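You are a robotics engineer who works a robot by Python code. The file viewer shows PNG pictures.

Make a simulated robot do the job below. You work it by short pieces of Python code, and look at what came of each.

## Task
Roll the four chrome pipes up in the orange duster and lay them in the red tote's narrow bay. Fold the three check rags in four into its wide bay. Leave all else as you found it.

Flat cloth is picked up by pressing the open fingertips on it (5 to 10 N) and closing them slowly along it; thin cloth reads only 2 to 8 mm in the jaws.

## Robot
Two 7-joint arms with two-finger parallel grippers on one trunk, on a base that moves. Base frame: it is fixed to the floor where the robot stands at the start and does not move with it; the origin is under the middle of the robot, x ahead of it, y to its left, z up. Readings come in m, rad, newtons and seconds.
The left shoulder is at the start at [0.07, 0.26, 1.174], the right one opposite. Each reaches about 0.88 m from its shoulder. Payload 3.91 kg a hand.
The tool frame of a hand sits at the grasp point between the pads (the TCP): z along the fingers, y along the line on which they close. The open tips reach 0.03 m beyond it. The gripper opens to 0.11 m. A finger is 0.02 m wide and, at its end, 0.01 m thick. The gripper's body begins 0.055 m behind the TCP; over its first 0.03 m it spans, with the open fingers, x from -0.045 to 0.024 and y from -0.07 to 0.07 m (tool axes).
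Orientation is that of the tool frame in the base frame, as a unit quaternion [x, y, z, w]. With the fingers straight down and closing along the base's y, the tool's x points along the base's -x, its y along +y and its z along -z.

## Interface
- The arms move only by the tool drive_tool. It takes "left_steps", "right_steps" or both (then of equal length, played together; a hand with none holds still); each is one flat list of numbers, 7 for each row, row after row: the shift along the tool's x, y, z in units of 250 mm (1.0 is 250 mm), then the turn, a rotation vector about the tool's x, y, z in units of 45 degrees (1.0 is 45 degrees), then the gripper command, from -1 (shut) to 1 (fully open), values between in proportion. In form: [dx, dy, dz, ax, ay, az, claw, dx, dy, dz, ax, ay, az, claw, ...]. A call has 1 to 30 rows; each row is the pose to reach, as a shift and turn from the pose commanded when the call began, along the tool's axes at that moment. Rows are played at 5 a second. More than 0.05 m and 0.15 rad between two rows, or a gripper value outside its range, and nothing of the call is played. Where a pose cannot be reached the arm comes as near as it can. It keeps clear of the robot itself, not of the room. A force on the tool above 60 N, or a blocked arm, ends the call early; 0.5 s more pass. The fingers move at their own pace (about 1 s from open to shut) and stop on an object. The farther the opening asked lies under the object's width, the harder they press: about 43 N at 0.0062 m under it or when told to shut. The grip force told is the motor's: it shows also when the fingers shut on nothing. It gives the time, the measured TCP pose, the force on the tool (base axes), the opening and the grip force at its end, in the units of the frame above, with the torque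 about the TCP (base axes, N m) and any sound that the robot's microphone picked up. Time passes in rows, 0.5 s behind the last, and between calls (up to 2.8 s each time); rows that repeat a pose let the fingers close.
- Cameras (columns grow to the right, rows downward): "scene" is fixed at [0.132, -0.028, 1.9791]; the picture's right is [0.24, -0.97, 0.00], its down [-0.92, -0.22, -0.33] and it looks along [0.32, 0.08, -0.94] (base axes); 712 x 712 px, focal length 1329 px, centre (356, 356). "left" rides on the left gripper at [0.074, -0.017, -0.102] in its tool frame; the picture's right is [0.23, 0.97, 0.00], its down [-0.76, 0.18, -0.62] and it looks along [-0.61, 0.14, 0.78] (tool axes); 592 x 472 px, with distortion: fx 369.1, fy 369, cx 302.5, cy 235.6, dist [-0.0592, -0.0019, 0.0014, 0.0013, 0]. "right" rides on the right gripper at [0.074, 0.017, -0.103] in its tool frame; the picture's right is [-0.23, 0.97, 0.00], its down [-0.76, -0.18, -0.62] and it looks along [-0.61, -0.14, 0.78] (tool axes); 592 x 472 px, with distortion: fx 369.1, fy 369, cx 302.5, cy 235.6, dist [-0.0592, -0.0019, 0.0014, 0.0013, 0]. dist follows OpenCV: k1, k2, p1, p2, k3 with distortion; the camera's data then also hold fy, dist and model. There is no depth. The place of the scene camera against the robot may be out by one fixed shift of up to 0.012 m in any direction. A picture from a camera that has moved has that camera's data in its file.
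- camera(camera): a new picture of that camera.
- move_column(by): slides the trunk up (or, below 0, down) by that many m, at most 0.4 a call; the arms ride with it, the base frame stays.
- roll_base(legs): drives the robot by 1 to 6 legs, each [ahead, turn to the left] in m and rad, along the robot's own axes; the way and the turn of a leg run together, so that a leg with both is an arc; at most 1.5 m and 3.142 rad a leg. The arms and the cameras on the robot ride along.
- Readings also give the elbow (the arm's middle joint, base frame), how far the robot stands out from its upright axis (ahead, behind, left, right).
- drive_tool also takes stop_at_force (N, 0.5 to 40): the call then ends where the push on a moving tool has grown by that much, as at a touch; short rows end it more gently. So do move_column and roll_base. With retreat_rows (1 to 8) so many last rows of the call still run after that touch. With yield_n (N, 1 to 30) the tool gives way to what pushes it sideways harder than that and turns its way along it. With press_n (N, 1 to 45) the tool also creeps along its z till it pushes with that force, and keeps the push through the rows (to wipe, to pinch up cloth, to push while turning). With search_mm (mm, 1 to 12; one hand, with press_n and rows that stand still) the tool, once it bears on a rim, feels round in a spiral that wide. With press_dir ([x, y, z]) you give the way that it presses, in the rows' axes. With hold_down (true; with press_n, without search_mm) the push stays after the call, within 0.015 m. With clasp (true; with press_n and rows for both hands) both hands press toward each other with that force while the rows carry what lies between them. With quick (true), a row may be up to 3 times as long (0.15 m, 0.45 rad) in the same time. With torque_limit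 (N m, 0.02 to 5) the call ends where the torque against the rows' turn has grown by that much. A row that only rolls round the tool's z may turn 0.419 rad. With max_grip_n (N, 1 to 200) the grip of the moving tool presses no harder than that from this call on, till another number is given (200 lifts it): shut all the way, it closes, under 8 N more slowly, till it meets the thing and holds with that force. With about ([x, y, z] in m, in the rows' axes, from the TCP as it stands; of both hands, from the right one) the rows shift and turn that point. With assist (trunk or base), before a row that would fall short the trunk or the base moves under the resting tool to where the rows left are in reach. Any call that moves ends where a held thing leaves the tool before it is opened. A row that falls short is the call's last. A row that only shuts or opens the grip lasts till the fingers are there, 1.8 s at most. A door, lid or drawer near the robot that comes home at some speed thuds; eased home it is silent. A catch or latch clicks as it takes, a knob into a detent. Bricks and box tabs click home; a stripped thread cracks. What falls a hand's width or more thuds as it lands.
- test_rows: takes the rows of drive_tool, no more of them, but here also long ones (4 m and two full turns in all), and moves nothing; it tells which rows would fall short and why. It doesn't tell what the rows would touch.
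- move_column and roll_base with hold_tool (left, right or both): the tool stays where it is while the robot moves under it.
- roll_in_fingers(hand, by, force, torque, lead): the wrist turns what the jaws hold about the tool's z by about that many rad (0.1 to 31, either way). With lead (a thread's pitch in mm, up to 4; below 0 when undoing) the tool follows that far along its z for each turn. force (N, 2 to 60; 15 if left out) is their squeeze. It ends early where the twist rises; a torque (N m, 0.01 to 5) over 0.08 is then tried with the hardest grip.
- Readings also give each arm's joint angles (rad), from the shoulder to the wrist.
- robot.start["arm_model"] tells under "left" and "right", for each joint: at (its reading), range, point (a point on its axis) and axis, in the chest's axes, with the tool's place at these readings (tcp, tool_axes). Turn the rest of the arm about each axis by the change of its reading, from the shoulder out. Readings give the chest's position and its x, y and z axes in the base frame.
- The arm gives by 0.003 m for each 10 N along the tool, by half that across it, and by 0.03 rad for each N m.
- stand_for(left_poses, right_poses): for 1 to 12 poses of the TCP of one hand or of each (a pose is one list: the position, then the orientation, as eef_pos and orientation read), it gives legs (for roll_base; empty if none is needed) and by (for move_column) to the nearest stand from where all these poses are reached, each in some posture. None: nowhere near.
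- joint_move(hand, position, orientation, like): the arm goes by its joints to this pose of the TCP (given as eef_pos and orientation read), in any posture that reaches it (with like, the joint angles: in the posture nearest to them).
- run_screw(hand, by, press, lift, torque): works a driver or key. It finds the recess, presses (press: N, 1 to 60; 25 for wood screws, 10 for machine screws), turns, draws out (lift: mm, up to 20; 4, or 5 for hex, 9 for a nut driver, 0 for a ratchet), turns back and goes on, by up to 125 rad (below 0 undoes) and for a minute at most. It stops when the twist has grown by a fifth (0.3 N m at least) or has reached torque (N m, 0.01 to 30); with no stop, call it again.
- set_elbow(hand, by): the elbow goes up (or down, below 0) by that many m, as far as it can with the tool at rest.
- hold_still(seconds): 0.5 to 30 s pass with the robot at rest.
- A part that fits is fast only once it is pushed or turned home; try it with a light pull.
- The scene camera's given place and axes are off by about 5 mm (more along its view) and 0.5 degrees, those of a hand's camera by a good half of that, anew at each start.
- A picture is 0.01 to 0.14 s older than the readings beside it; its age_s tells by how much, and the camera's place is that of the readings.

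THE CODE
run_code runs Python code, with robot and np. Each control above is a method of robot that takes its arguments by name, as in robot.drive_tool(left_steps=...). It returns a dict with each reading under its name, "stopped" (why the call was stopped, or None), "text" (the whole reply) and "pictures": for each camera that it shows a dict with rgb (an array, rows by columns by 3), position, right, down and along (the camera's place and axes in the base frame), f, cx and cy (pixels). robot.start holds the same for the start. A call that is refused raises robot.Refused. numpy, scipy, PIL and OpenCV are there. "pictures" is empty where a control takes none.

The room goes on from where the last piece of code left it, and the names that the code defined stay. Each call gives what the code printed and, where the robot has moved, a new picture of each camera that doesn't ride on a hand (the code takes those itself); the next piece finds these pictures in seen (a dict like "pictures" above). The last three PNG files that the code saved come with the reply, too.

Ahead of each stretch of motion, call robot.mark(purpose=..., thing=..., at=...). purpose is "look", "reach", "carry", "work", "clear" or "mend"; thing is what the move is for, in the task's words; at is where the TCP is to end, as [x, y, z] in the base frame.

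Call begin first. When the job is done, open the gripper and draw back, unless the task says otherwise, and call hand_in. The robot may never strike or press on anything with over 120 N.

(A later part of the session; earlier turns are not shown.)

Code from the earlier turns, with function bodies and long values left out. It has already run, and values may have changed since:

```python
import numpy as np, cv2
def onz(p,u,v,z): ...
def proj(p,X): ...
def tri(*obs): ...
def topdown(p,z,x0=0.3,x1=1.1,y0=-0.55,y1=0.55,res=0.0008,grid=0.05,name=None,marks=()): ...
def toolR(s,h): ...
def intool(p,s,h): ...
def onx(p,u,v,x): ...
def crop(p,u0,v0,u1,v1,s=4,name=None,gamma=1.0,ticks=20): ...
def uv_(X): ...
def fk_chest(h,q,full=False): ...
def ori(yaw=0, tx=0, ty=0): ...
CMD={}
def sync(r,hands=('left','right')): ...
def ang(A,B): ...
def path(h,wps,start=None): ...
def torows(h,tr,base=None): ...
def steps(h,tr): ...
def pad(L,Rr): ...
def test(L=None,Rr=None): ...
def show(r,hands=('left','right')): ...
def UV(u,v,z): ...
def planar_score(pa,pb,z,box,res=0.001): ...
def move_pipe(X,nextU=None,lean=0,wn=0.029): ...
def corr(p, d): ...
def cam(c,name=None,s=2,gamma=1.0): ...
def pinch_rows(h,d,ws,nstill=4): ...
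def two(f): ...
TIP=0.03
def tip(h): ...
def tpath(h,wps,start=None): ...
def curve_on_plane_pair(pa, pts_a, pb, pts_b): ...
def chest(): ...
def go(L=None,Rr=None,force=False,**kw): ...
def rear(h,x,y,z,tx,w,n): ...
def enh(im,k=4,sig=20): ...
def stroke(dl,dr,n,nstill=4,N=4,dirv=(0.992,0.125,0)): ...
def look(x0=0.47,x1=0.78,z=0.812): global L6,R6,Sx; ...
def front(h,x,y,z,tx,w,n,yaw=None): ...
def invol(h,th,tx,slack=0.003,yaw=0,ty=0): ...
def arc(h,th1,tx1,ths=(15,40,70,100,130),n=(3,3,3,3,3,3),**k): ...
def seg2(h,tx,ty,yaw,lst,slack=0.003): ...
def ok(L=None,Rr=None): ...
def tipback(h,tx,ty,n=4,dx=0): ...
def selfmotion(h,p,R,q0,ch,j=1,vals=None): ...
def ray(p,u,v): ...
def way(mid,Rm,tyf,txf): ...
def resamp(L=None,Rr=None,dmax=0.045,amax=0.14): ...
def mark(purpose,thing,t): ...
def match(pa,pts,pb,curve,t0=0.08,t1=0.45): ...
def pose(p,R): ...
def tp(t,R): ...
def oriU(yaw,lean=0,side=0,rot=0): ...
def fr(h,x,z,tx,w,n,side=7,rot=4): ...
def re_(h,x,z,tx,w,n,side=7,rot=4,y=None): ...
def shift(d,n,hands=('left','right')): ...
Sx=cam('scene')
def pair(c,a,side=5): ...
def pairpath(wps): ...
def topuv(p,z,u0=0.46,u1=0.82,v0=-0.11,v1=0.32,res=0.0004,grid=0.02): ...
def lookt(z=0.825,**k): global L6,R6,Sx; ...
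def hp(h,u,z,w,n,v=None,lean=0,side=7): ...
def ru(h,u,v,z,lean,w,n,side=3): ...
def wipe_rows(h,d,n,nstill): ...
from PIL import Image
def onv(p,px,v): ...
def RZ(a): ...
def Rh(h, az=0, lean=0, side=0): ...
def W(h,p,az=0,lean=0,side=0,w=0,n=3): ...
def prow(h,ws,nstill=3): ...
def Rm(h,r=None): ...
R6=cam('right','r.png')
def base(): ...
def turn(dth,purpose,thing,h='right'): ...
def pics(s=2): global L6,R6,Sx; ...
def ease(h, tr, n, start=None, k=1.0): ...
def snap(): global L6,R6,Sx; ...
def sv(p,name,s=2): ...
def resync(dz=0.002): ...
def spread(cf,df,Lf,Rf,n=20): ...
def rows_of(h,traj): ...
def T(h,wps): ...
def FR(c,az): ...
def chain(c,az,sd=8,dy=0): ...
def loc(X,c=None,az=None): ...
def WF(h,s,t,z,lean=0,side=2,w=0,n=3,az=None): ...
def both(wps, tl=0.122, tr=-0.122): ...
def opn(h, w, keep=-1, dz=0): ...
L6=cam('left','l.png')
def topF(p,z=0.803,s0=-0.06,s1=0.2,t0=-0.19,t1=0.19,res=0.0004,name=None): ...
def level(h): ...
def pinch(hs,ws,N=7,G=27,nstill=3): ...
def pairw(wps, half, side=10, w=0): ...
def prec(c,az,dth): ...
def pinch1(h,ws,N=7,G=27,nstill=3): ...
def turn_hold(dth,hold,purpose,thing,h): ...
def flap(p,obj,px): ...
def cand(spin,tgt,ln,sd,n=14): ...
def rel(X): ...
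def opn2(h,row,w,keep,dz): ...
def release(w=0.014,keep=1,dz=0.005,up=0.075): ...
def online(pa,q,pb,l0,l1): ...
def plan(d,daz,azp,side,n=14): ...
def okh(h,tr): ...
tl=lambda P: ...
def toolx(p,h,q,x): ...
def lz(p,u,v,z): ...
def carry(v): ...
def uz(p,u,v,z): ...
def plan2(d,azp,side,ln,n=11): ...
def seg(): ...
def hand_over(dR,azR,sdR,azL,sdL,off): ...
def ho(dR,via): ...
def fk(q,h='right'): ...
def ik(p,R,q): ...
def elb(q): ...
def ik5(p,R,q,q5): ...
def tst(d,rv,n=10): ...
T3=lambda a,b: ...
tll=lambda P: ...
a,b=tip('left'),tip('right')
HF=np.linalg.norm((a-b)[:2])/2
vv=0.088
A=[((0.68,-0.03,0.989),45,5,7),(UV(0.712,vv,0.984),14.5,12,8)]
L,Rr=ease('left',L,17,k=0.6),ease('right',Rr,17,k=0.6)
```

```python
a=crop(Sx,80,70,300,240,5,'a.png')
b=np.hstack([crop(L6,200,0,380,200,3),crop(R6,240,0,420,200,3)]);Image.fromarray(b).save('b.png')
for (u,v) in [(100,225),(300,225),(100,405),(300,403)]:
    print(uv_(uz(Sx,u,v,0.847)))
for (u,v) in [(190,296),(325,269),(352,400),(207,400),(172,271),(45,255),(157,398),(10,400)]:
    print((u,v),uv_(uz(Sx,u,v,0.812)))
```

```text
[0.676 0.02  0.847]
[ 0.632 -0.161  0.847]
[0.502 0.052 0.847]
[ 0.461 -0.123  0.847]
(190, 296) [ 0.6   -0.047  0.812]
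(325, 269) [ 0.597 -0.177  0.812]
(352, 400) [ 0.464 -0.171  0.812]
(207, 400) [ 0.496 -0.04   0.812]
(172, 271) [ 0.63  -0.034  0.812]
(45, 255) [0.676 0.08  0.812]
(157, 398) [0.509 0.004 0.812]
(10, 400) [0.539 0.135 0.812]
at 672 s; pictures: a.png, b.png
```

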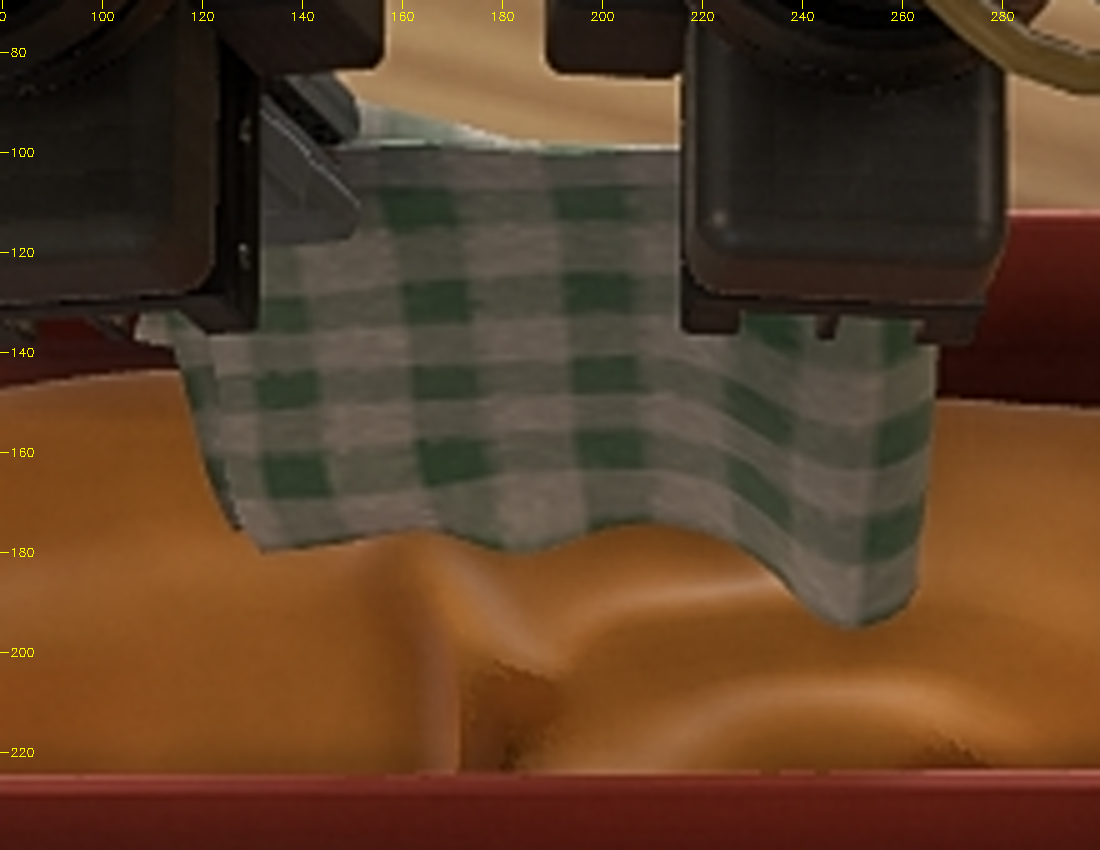

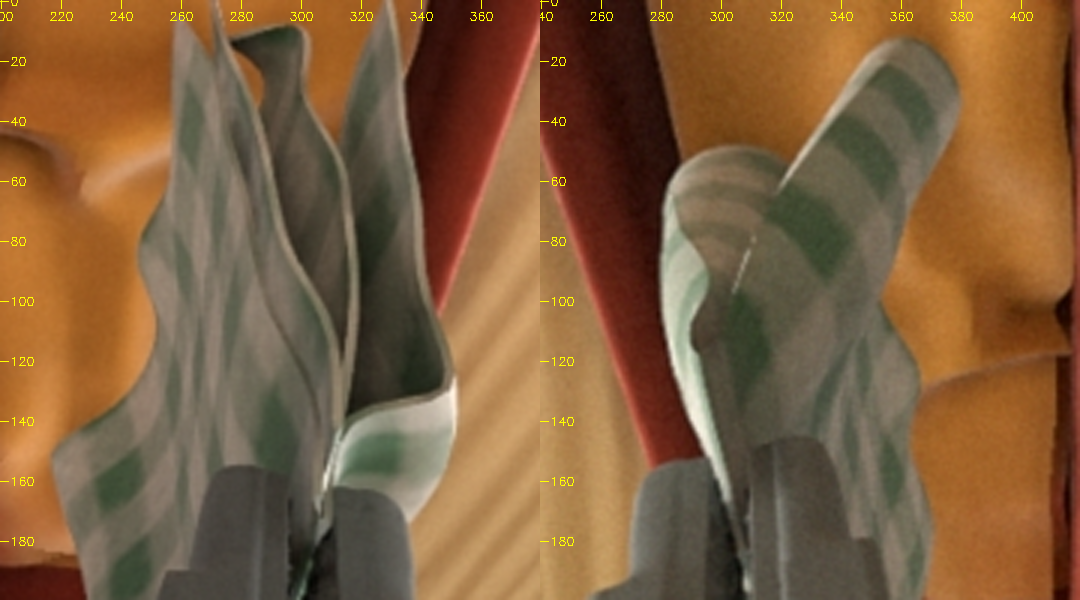

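```python
for (u,v) in [(100,225),(300,225),(100,405),(300,403)]:
    print(uz(Sx,u,v,0.847))
for (u,v) in [(190,296),(325,269),(352,400),(207,400),(172,271),(45,255),(157,398),(10,400)]:
    print((u,v),uz(Sx,u,v,0.812))
X,e=tri((Sx,132,180),(L6,260,6)); print(uv_(X),e)
X,e=tri((Sx,250,195),(R6,372,20)); print(uv_(X),e)
print(uv_(tip('left')),uv_(tip('right')))
B=[(UV(0.70,vv,0.963),14.5,12,2),(UV(0.655,vv,0.951),14.5,12,3),(UV(0.61,vv,0.912),14.5,12,3),(UV(0.585,vv,0.882),14.5,11,2),(UV(0.56,vv,0.859),14.5,10,2),(UV(0.543,vv,0.846),14.5,9,2),(UV(0.535,vv,0.836),14.5,8,1)]
L,Rr=pairw(B,HF+0.001)
L,Rr=ease('left',L,17,k=0.4),ease('right',Rr,17,k=0.4)
print(steps('left',L),steps('right',Rr)); print(ok(L,Rr))
```

```text
[0.652 0.181 0.847]
[ 0.652 -0.006  0.847]
[0.475 0.17  0.847]
[ 0.477 -0.009  0.847]
(190, 296) [0.594 0.098 0.812]
(325, 269) [ 0.622 -0.029  0.812]
(352, 400) [ 0.491 -0.055  0.812]
(207, 400) [0.491 0.079 0.812]
(172, 271) [0.62  0.117 0.812]
(45, 255) [0.637 0.239 0.812]
(157, 398) [0.493 0.125 0.812]
(10, 400) [0.491 0.26  0.812]
[0.7   0.152 0.85 ] [0.0027, 0.0027]
[0.689 0.043 0.834] [0.0001, 0.0001]
[0.711 0.128 0.984] [0.712 0.048 0.984]
(np.float64(0.0227), np.float64(0.011)) (np.float64(0.0227), np.float64(0.011))
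(True, 'every row is in reach')
at 672 s; pictures: scene
```

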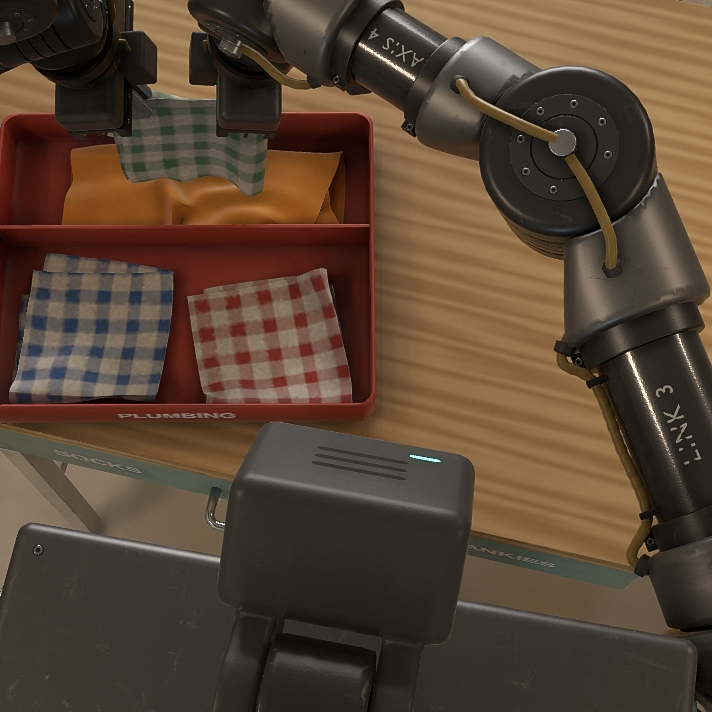

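```python
B=[(UV(0.70,vv,0.967),14.5,12,2),(UV(0.655,vv,0.953),14.5,12,3),(UV(0.61,vv,0.918),14.5,12,3),(UV(0.582,vv,0.892),14.5,11,2),(UV(0.553,vv,0.868),14.5,10,2)]
L,Rr=pairw(B,HF+0.001)
L,Rr=ease('left',L,14,k=0.5),ease('right',Rr,14,k=0.5)
mark('carry','green check rag',L)
r=go(L,Rr)
snap()
Image.fromarray(np.hstack([L6['rgb'],R6['rgb']])).save('hands.png')
a=crop(Sx,0,180,400,440,3,'a.png',gamma=0.8)
```

```text
t 675.1 stopped: None | ["left joints allow a turn about the tool's z of: [4.712, -1.222]", "right joints allow a turn about the tool's z of: [1.396, -4.712]"]
  left [0.499 0.26  0.895] err [-0.001 -0.    -0.002] 0.008 F [-0.6, -0.8, -0.4] w 0.0045 26.8 q [1.735, 0.719, -2.14, 2.398, -1.011, -0.454, 1.714]
  right [0.524 0.172 0.893] err [ 0.001  0.    -0.004] 0.003 F [-0.6, 0.9, 0.3] w 0.0034 24.8 q [1.524, -0.279, -1.759, 1.552, -1.232, -0.225, 1.607]
at 675 s; pictures: scene, hands.png, a.png
```

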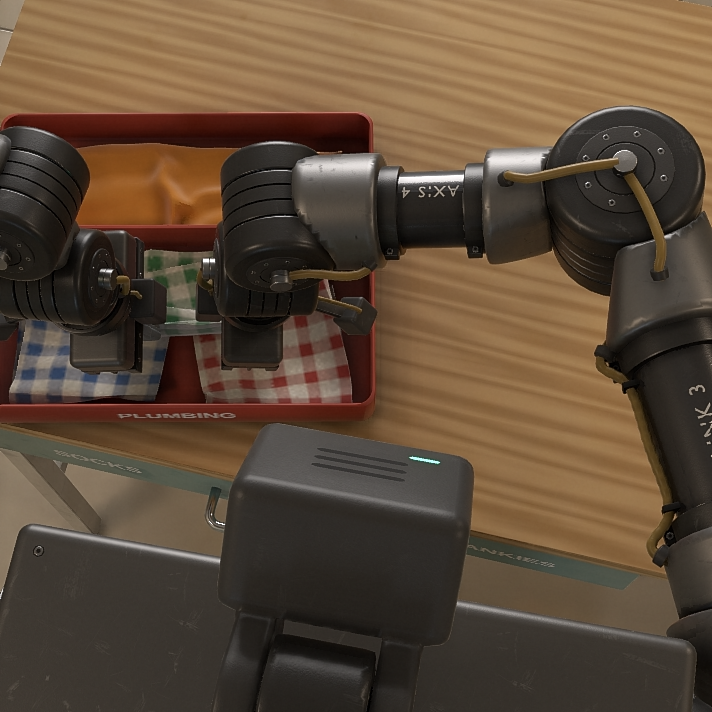

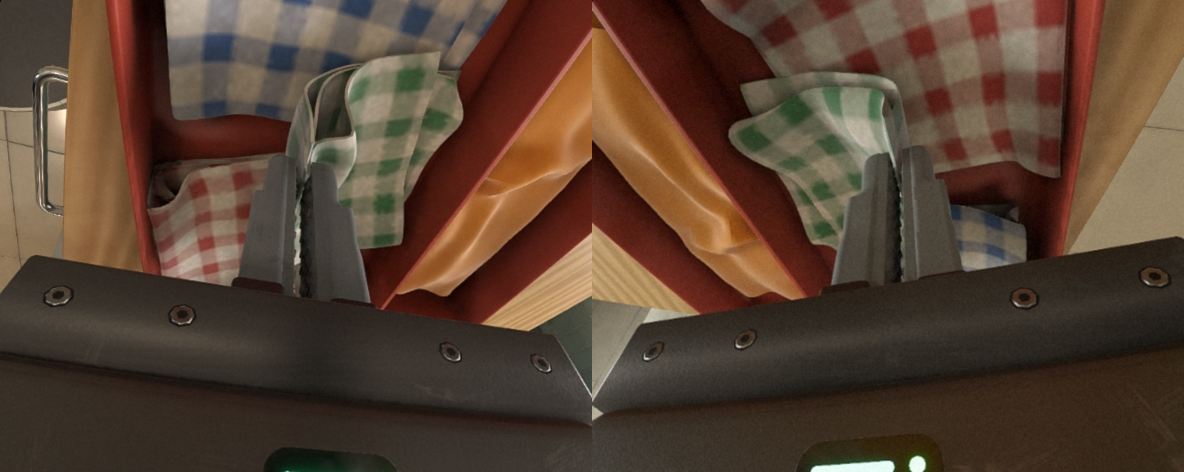

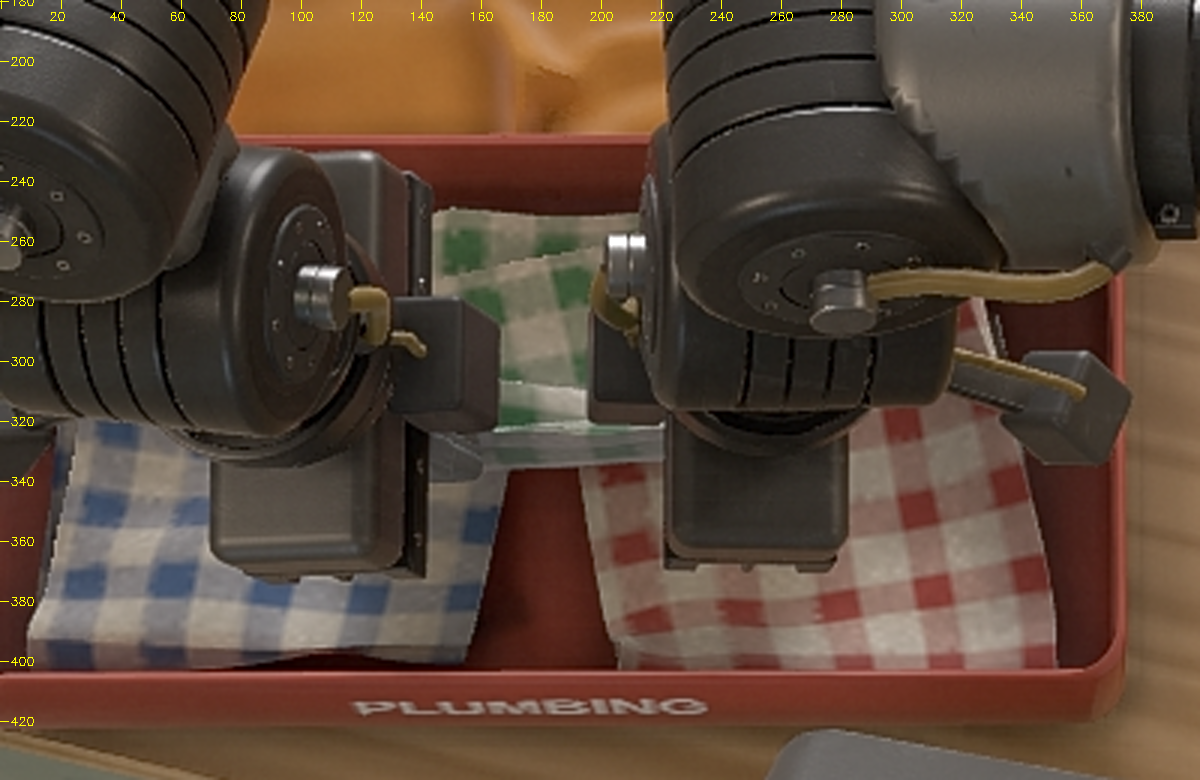

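```python
print(uz(Sx,170,250,0.81),uz(Sx,170,268,0.818))
for ln in (10,16,22,28):
    B=[(UV(0.538,vv,0.851),14.5,(10+ln)/2,3),(UV(0.529,vv,0.837),14.5,ln,3)]
    L,Rr=pairw(B,HF+0.001)
    print(ln,ok(L,Rr))
b=np.hstack([crop(L6,130,20,480,280,2,gamma=0.8),crop(R6,130,20,480,280,2,gamma=0.8)]);Image.fromarray(b).save('b.png')
```

```text
[0.643 0.12  0.81 ] [0.621 0.118 0.818]
10 (True, 'every row is in reach')
16 (True, 'every row is in reach')
22 (True, 'every row is in reach')
28 (False, 'left hand would fall short: row 5, 6 (row 5: joint 3, 4 at its end (1 is at the shoulder); short by 0.004 m and 0.035 rad; the last pose is in reach with the trunk moved by 0.05 m; with assist the robot looks for a place from which the rows are in reach)')
at 675 s; pictures: scene, b.png
```

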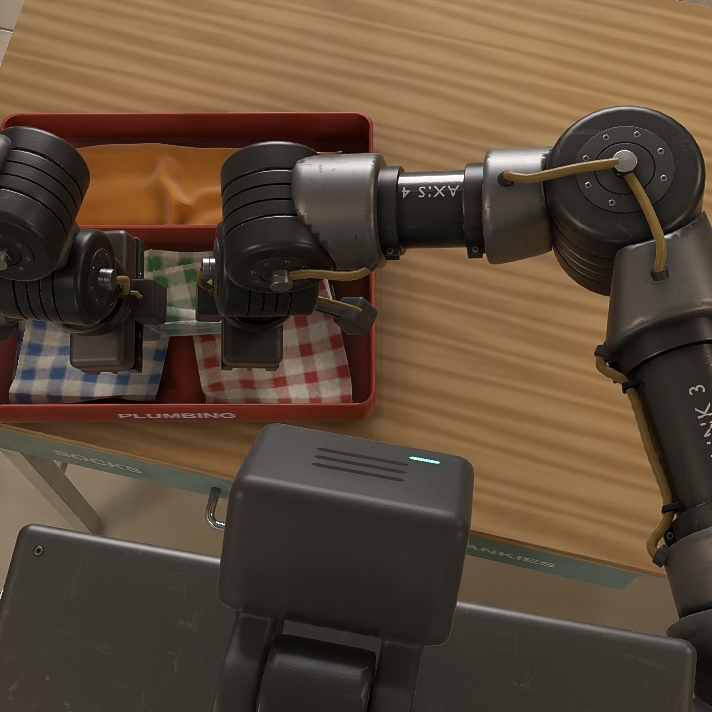

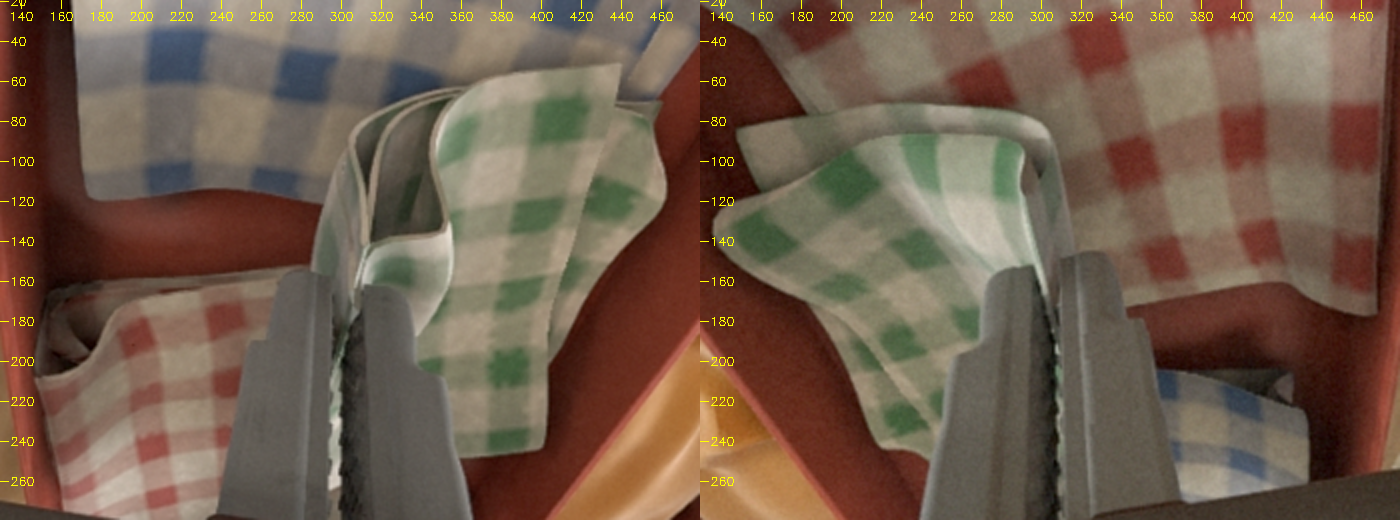

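```python
B=[(UV(0.54,vv,0.852),14.5,15,3),(UV(0.531,vv,0.838),14.5,20,3)]
L,Rr=pairw(B,HF+0.001)
L,Rr=ease('left',L,5,k=0.5),ease('right',Rr,5,k=0.5)
print(ok(L,Rr))
def rel(h,row):
    p,R,_=row; row=(p,R,0.004)
    o=opn2(h,row,0.025,0.4,0.004); p,R,w=o
    up=UV(0,0,0)*0+ (UV(-0.004,0,0.024)-UV(0,0,0))
    return [o,o,(p+up*0.3,R,w),(p+up*0.7,R,w),(p+up,R,w)]
L2,R2=rel('left',L[-1]),rel('right',Rr[-1])
print(ok(L+L2,Rr+R2))
mark('carry','green check rag',L)
r=go(L,Rr,stop_at_force=None) if False else go(L,Rr)
mark('clear','green check rag',L2)
r=go(L2,R2)
snap()
Image.fromarray(np.hstack([L6['rgb'],R6['rgb']])).save('hands.png')
a=crop(Sx,0,180,400,440,3,'a.png',gamma=0.8)
```

```text
(True, 'every row is in reach')
(False, 'left hand would fall short: row 8, 9, 10 (row 8: joint 3, 4 at its end (1 is at the shoulder); short by 0.003 m and 0.0 rad; the last pose is in reach with the trunk moved by 0.05 m; with assist the robot looks for a place from which the rows are in reach)')
t 676.6 stopped: None | ["left joints allow a turn about the tool's z of: [4.887, -1.222]", "right joints allow a turn about the tool's z of: [1.222, -4.887]"]
  left [0.473 0.254 0.865] err [-0.    -0.    -0.001] 0.003 F [-0.4, -0.7, -0.6] w 0.0045 26.3 q [1.607, 0.602, -2.229, 2.503, -1.082, -0.867, 1.909]
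  right [0.497 0.165 0.863] err [ 0.001  0.    -0.003] 0.003 F [-0.6, 1.1, 0.7] w 0.0034 25.1 q [1.47, -0.318, -1.859, 1.698, -1.236, -0.503, 1.766]
Traceback (most recent call last):
  File "code321", line 15, in <module>
    r=go(L2,R2)
  File "code29", line 12, in go
    assert txt.startswith('every row is in reach'),txt
           ~~~~~~~~~~~~~~^^^^^^^^^^^^^^^^^^^^^^^^^
AssertionError: left hand would fall short: row 3, 4, 5 (row 3: joint 3, 4 at its end (1 is at the shoulder); short by 0.003 m and 0.0 rad; the last pose is in reach with the trunk moved by 0.05 m; with assist the robot looks for a place from which the rows are in reach)
at 677 s; pictures: scene
```

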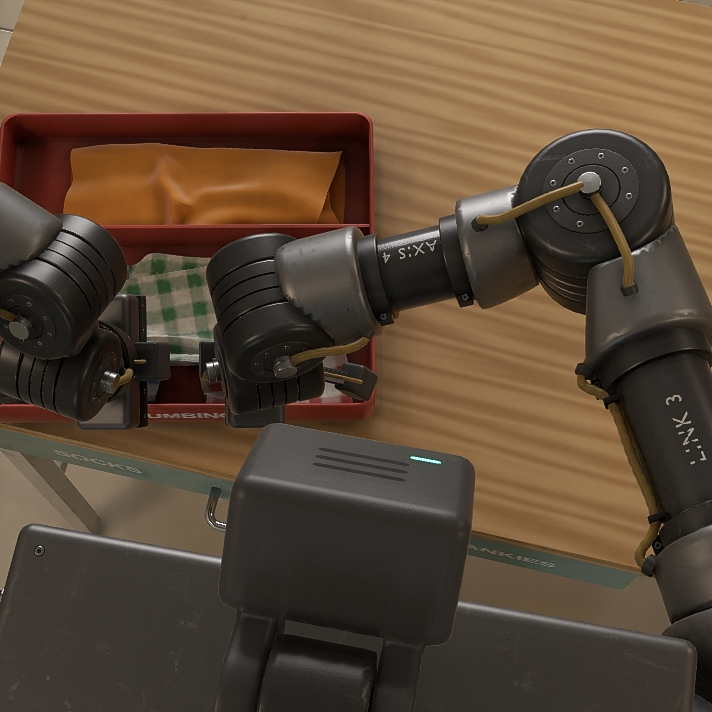

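```python
def rel(h,row):
    p,R,_=row; row=(p,R,0.004)
    o=opn2(h,row,0.025,0.4,0.004); p,R,w=o
    t=p+TIP*R[:,2]
    up=UV(-0.002,0,0.024)-UV(0,0,0)
    out=[o,o]
    for x in (0.3,0.7,1.0):
        R2_=Rh(h,14.5,20-7*x,10); out.append((tp(t+up*x,R2_),R2_,w))
    return out
L2,R2=rel('left',L[-1]),rel('right',Rr[-1])
print(ok(L2,R2))
snap()
b0=np.hstack([crop(L6,130,20,480,280,2,gamma=0.8),crop(R6,130,20,480,280,2,gamma=0.8)])
mark('clear','green check rag',L2)
r=go(L2,R2)
snap()
b=np.hstack([crop(L6,130,20,480,280,2,gamma=0.8),crop(R6,130,20,480,280,2,gamma=0.8)]);Image.fromarray(np.vstack([b0,b])).save('b.png')
a=crop(Sx,0,180,400,440,3,'a.png',gamma=0.8)
```

```text
(True, 'every row is in reach')
t 678.3 stopped: None | ["left joints allow a turn about the tool's z of: [4.887, -1.222]", "right joints allow a turn about the tool's z of: [1.222, -4.887]"]
  left [0.471 0.253 0.892] err [-0.     0.    -0.002] 0.008 F [-0.5, -0.2, -0.6] w 0.0245 0.0 q [1.805, 0.592, -2.353, 2.503, -0.888, -0.642, 1.834]
  right [0.495 0.164 0.89 ] err [ 0.001 -0.001 -0.003] 0.001 F [-0.3, 0.1, 0.2] w 0.0254 0.1 q [1.508, -0.291, -1.772, 1.682, -1.267, -0.335, 1.74]
at 678 s; pictures: scene, b.png, a.png
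```

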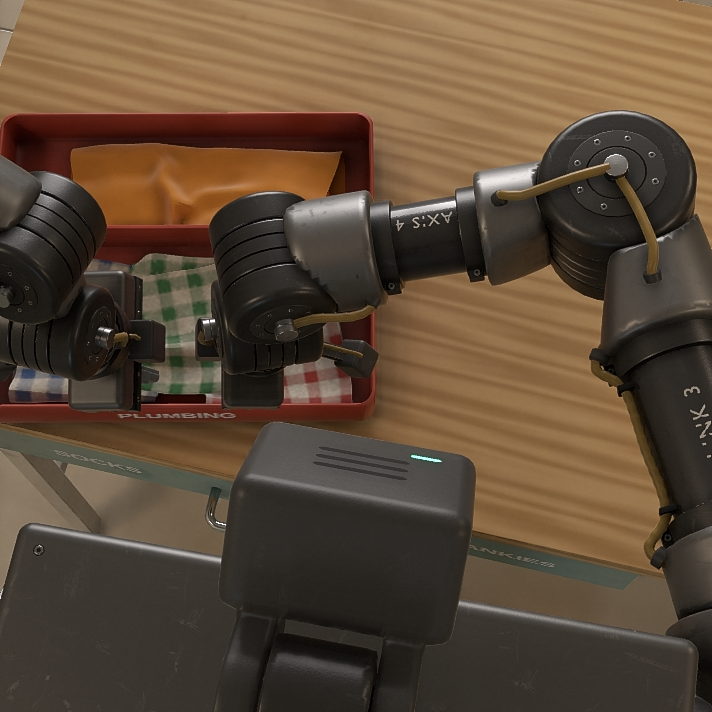

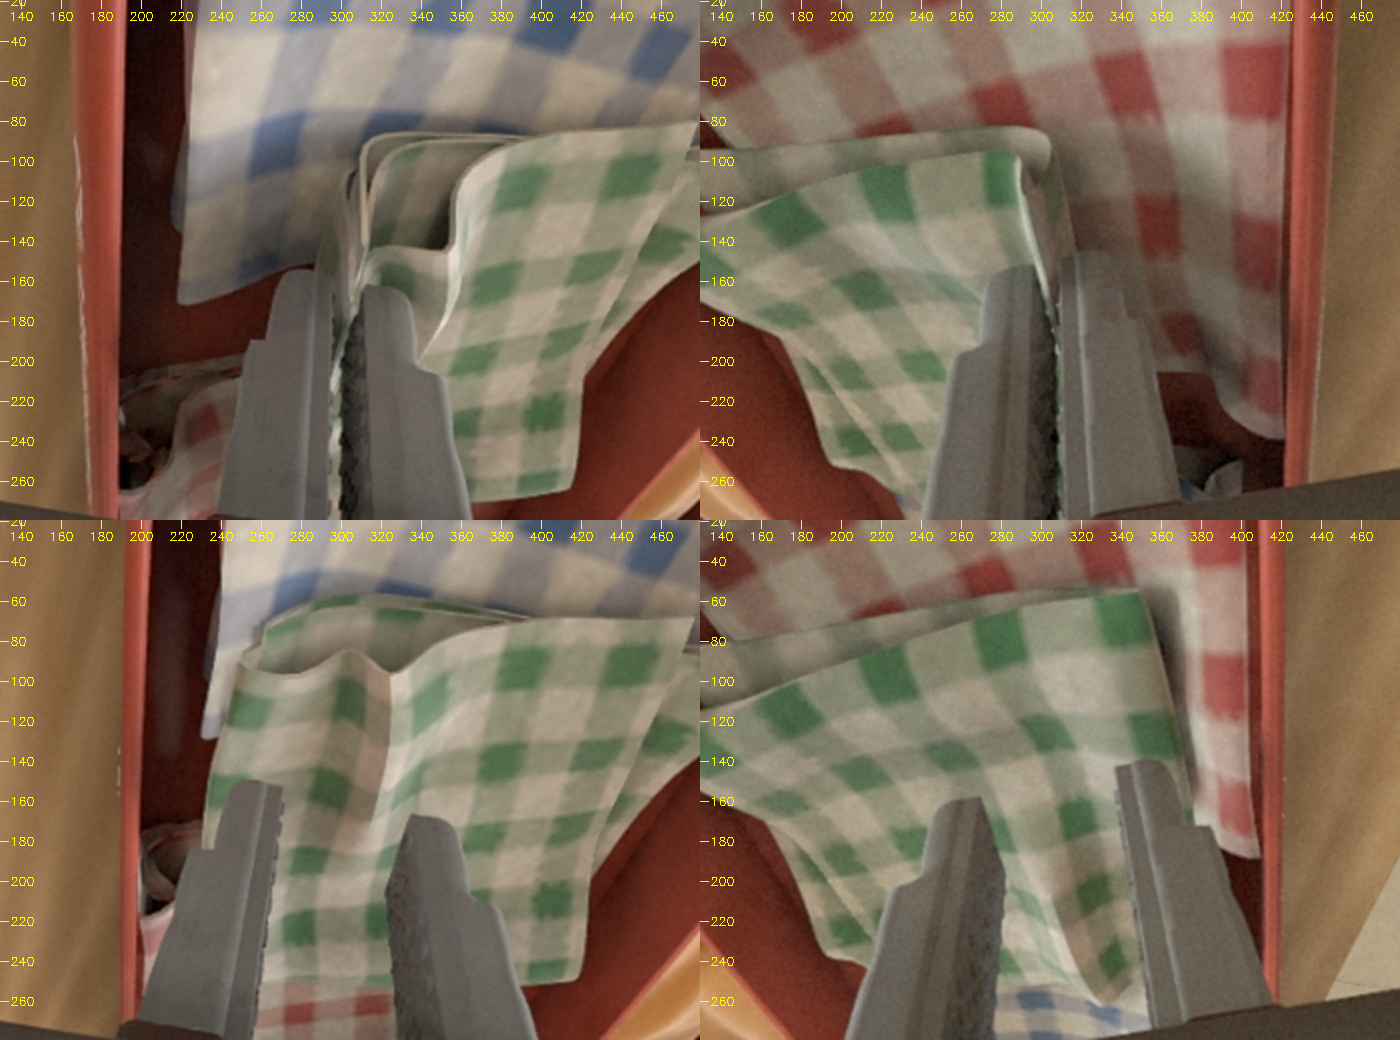

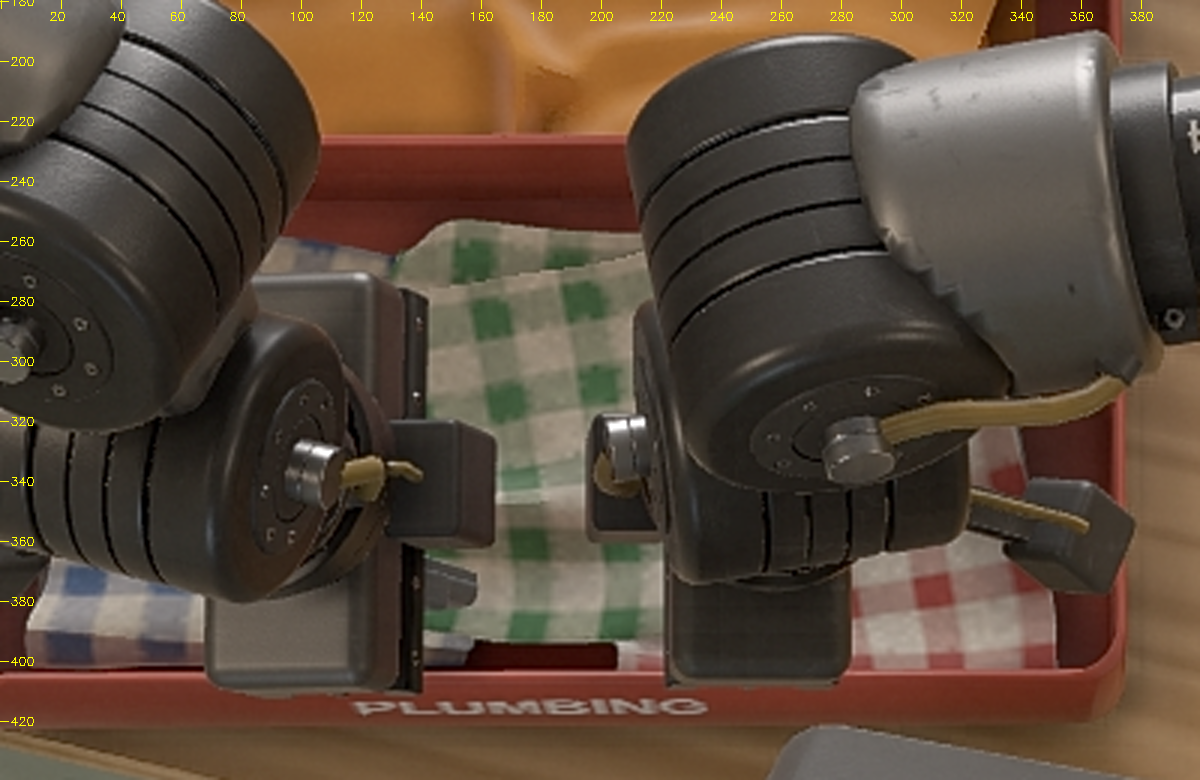

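```python
L=tpath('left',[W('left',UV(0.545,0.14,0.92),14.5,8,10,0.035,3),W('left',UV(0.585,0.24,0.975),14.5,4,10,0.08,4),W('left',UV(0.60,0.35,0.995),14.5,0,10,0.11,4)])
Rr=tpath('right',[W('right',UV(0.54,0.035,0.92),14.5,8,10,0.035,3),W('right',UV(0.56,-0.06,0.975),14.5,4,10,0.08,4),W('right',UV(0.56,-0.17,0.995),14.5,0,10,0.11,4)])
L,Rr=ease('left',L,11,k=0.6),ease('right',Rr,11,k=0.6)
print(steps('left',L),steps('right',Rr),ok(L,Rr))
```

```text
(np.float64(0.0495), np.float64(0.031)) (np.float64(0.0456), np.float64(0.031)) (True, 'every row is in reach')
at 678 s; pictures: scene
```

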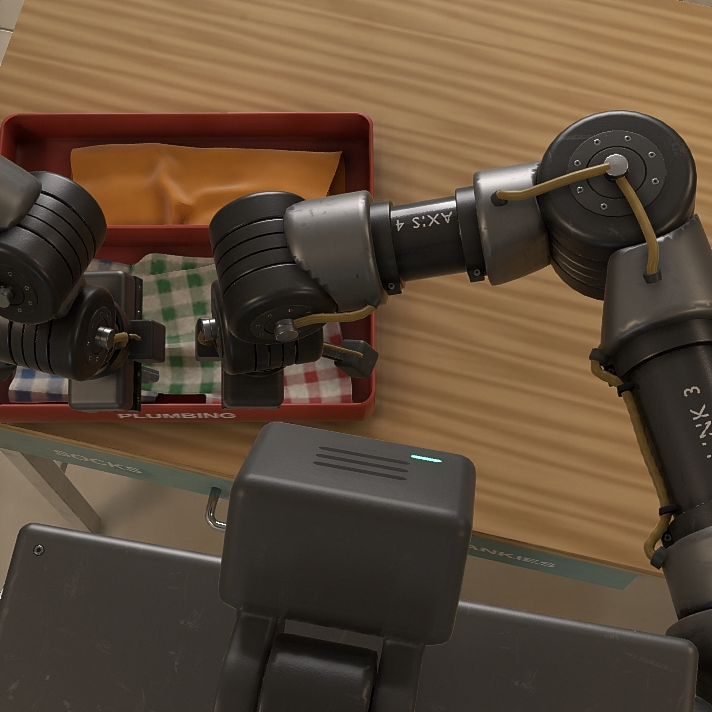

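```python
mark('clear','green check rag',L)
r=go(L,Rr)
snap()
Image.fromarray(np.hstack([L6['rgb'],R6['rgb']])).save('hands.png')
a=crop(Sx,0,100,400,440,3,'a.png',gamma=0.8)
```

```text
t 681.0 stopped: None | ["left joints allow a turn about the tool's z of: [3.84, -2.094]", "right joints allow a turn about the tool's z of: [1.396, -4.538]"]
  left [0.497 0.488 1.023] err [-0.001  0.    -0.002] 0.007 F [-1.2, -0.2, -0.7] w 0.1094 0.1 q [2.253, 1.288, -2.18, 2.018, -1.4, 0.286, 0.895]
  right [ 0.586 -0.036  1.022] err [ 0.     0.    -0.002] 0.004 F [-0.6, 0.0, 0.1] w 0.11 0.1 q [1.861, 0.29, -1.751, 1.936, -1.203, 0.237, 1.496]
at 681 s; pictures: scene, hands.png, a.png
```

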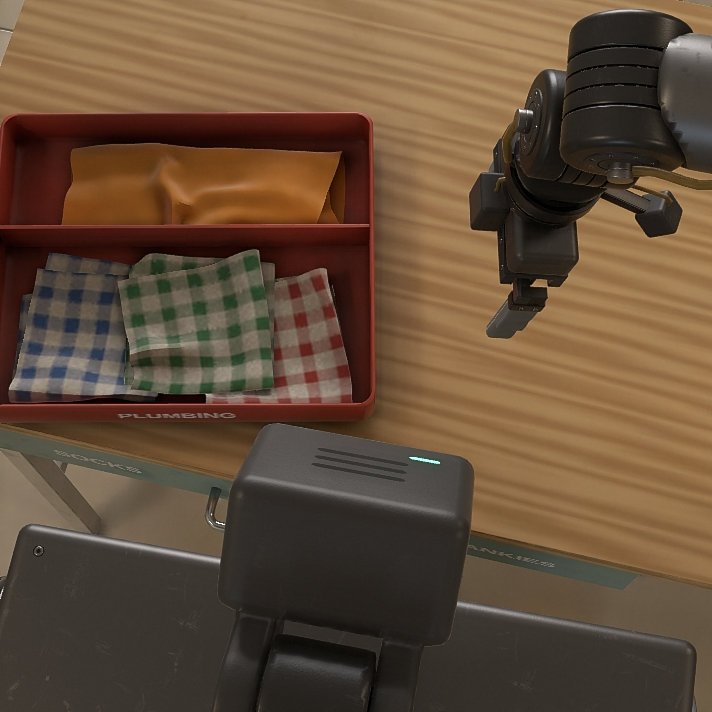

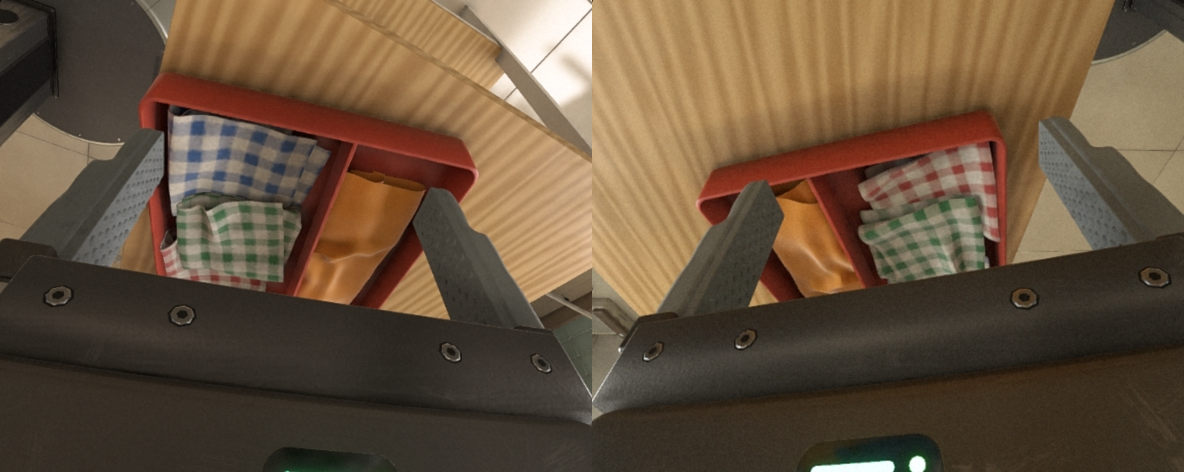

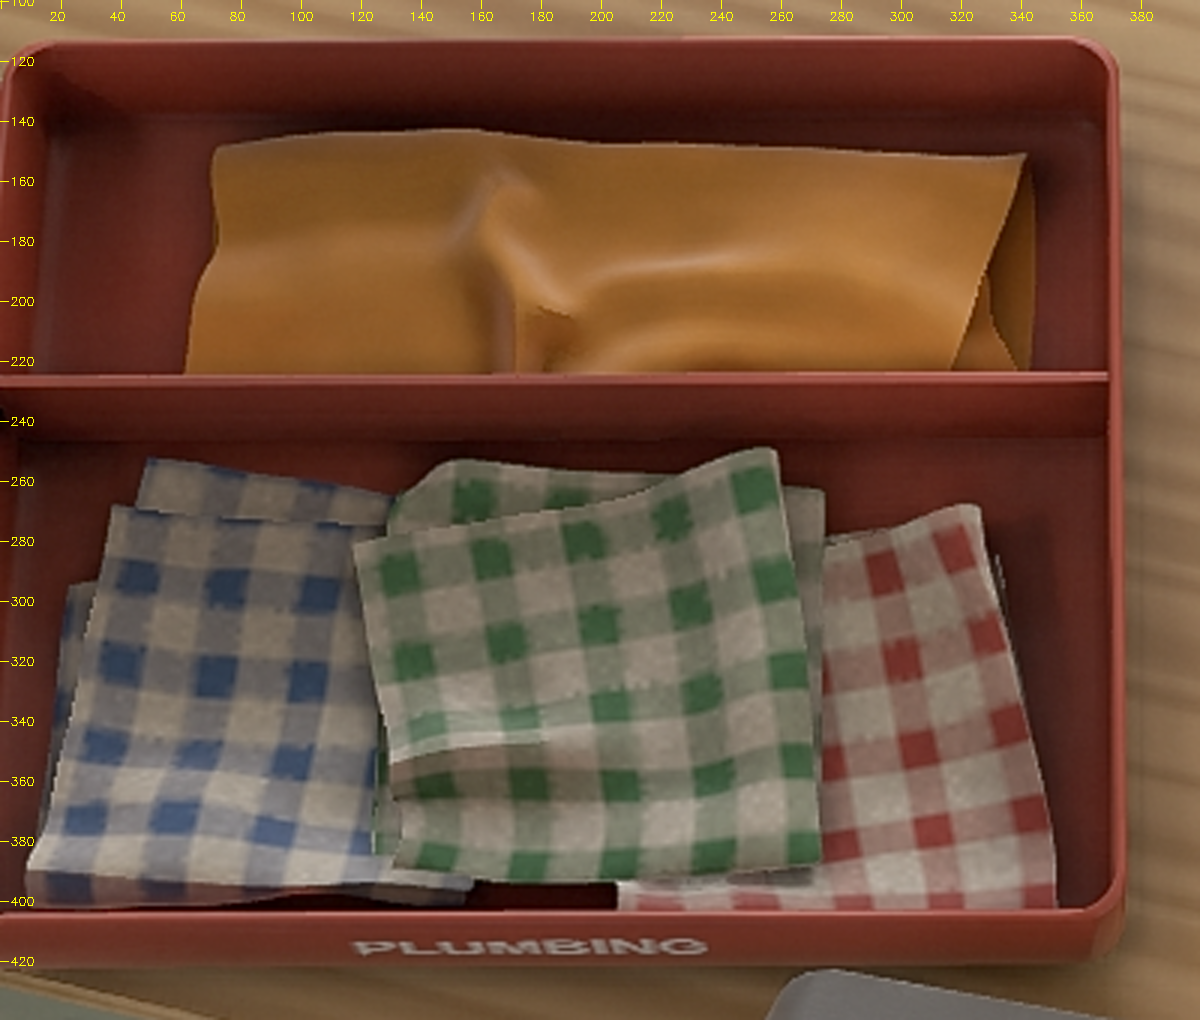

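```python
crop(L6,130,70,480,310,4,'l.png',gamma=0.8); crop(R6,100,100,430,310,4,'r.png',gamma=0.8)
for n,P in dict(green=[(118,281),(258,249),(273,386),(132,389),(150,254),(274,263)],blue=[(37,268),(49,252),(9,388),(157,394),(22,295)],red=[(325,268),(351,400),(206,400)]).items():
    print(n,[uz(Sx,u,v,0.82)[:2] for u,v in P])
S0=robot.start['pictures']['scene']['rgb']
Image.fromarray(np.hstack([S0,Sx['rgb']])).save('cmp.png')
```

```text
green [array([0.606, 0.166]), array([0.639, 0.035]), array([0.502, 0.018]), array([0.499, 0.147]), array([0.634, 0.137]), array([0.625, 0.019])]
blue [array([0.62 , 0.244]), array([0.636, 0.233]), array([0.5 , 0.26]), array([0.494, 0.124]), array([0.592, 0.255])]
red [array([ 0.62 , -0.029]), array([ 0.489, -0.054]), array([0.489, 0.079])]
at 681 s; pictures: l.png, r.png, cmp.png
```

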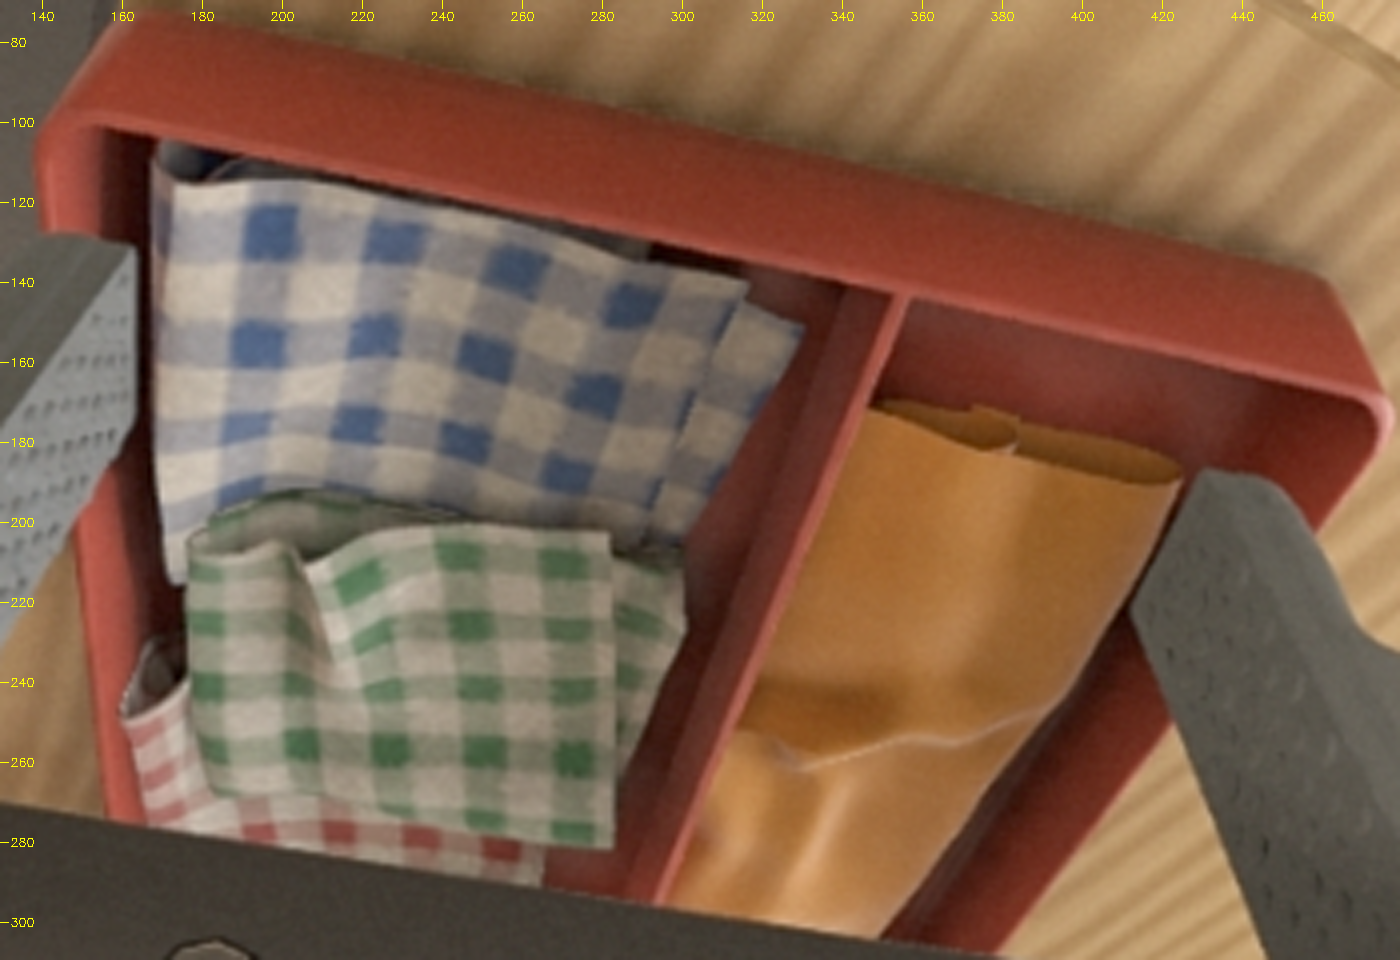

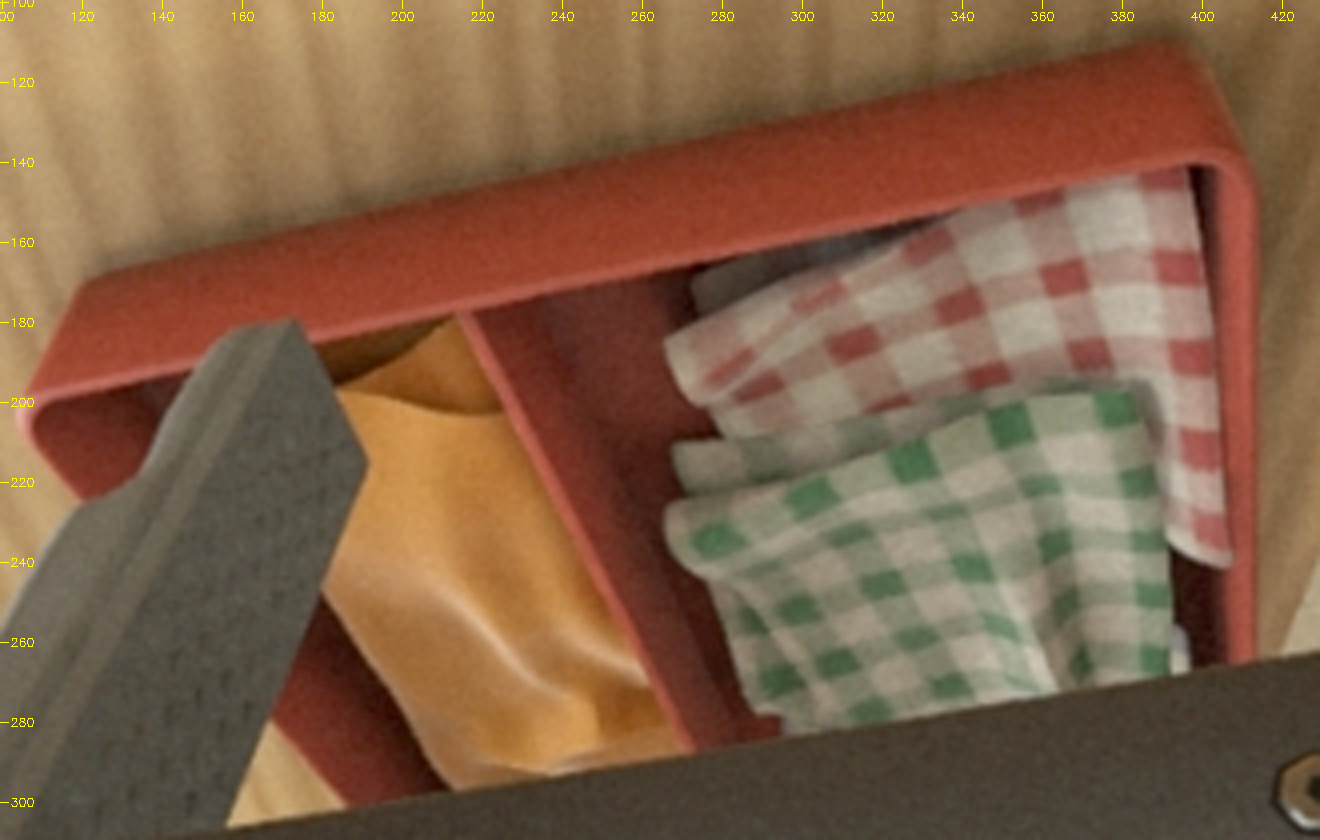

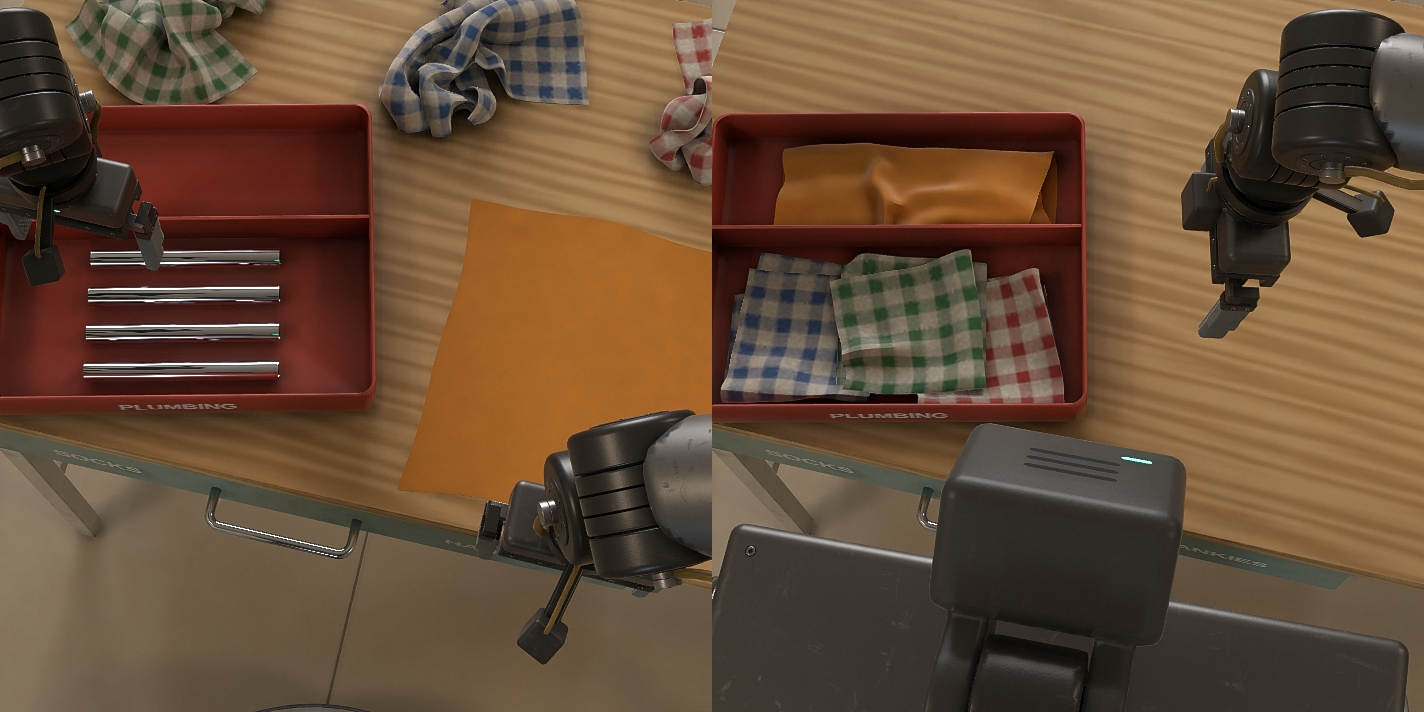

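Request:
hand_in()

```text
Handed in.
```

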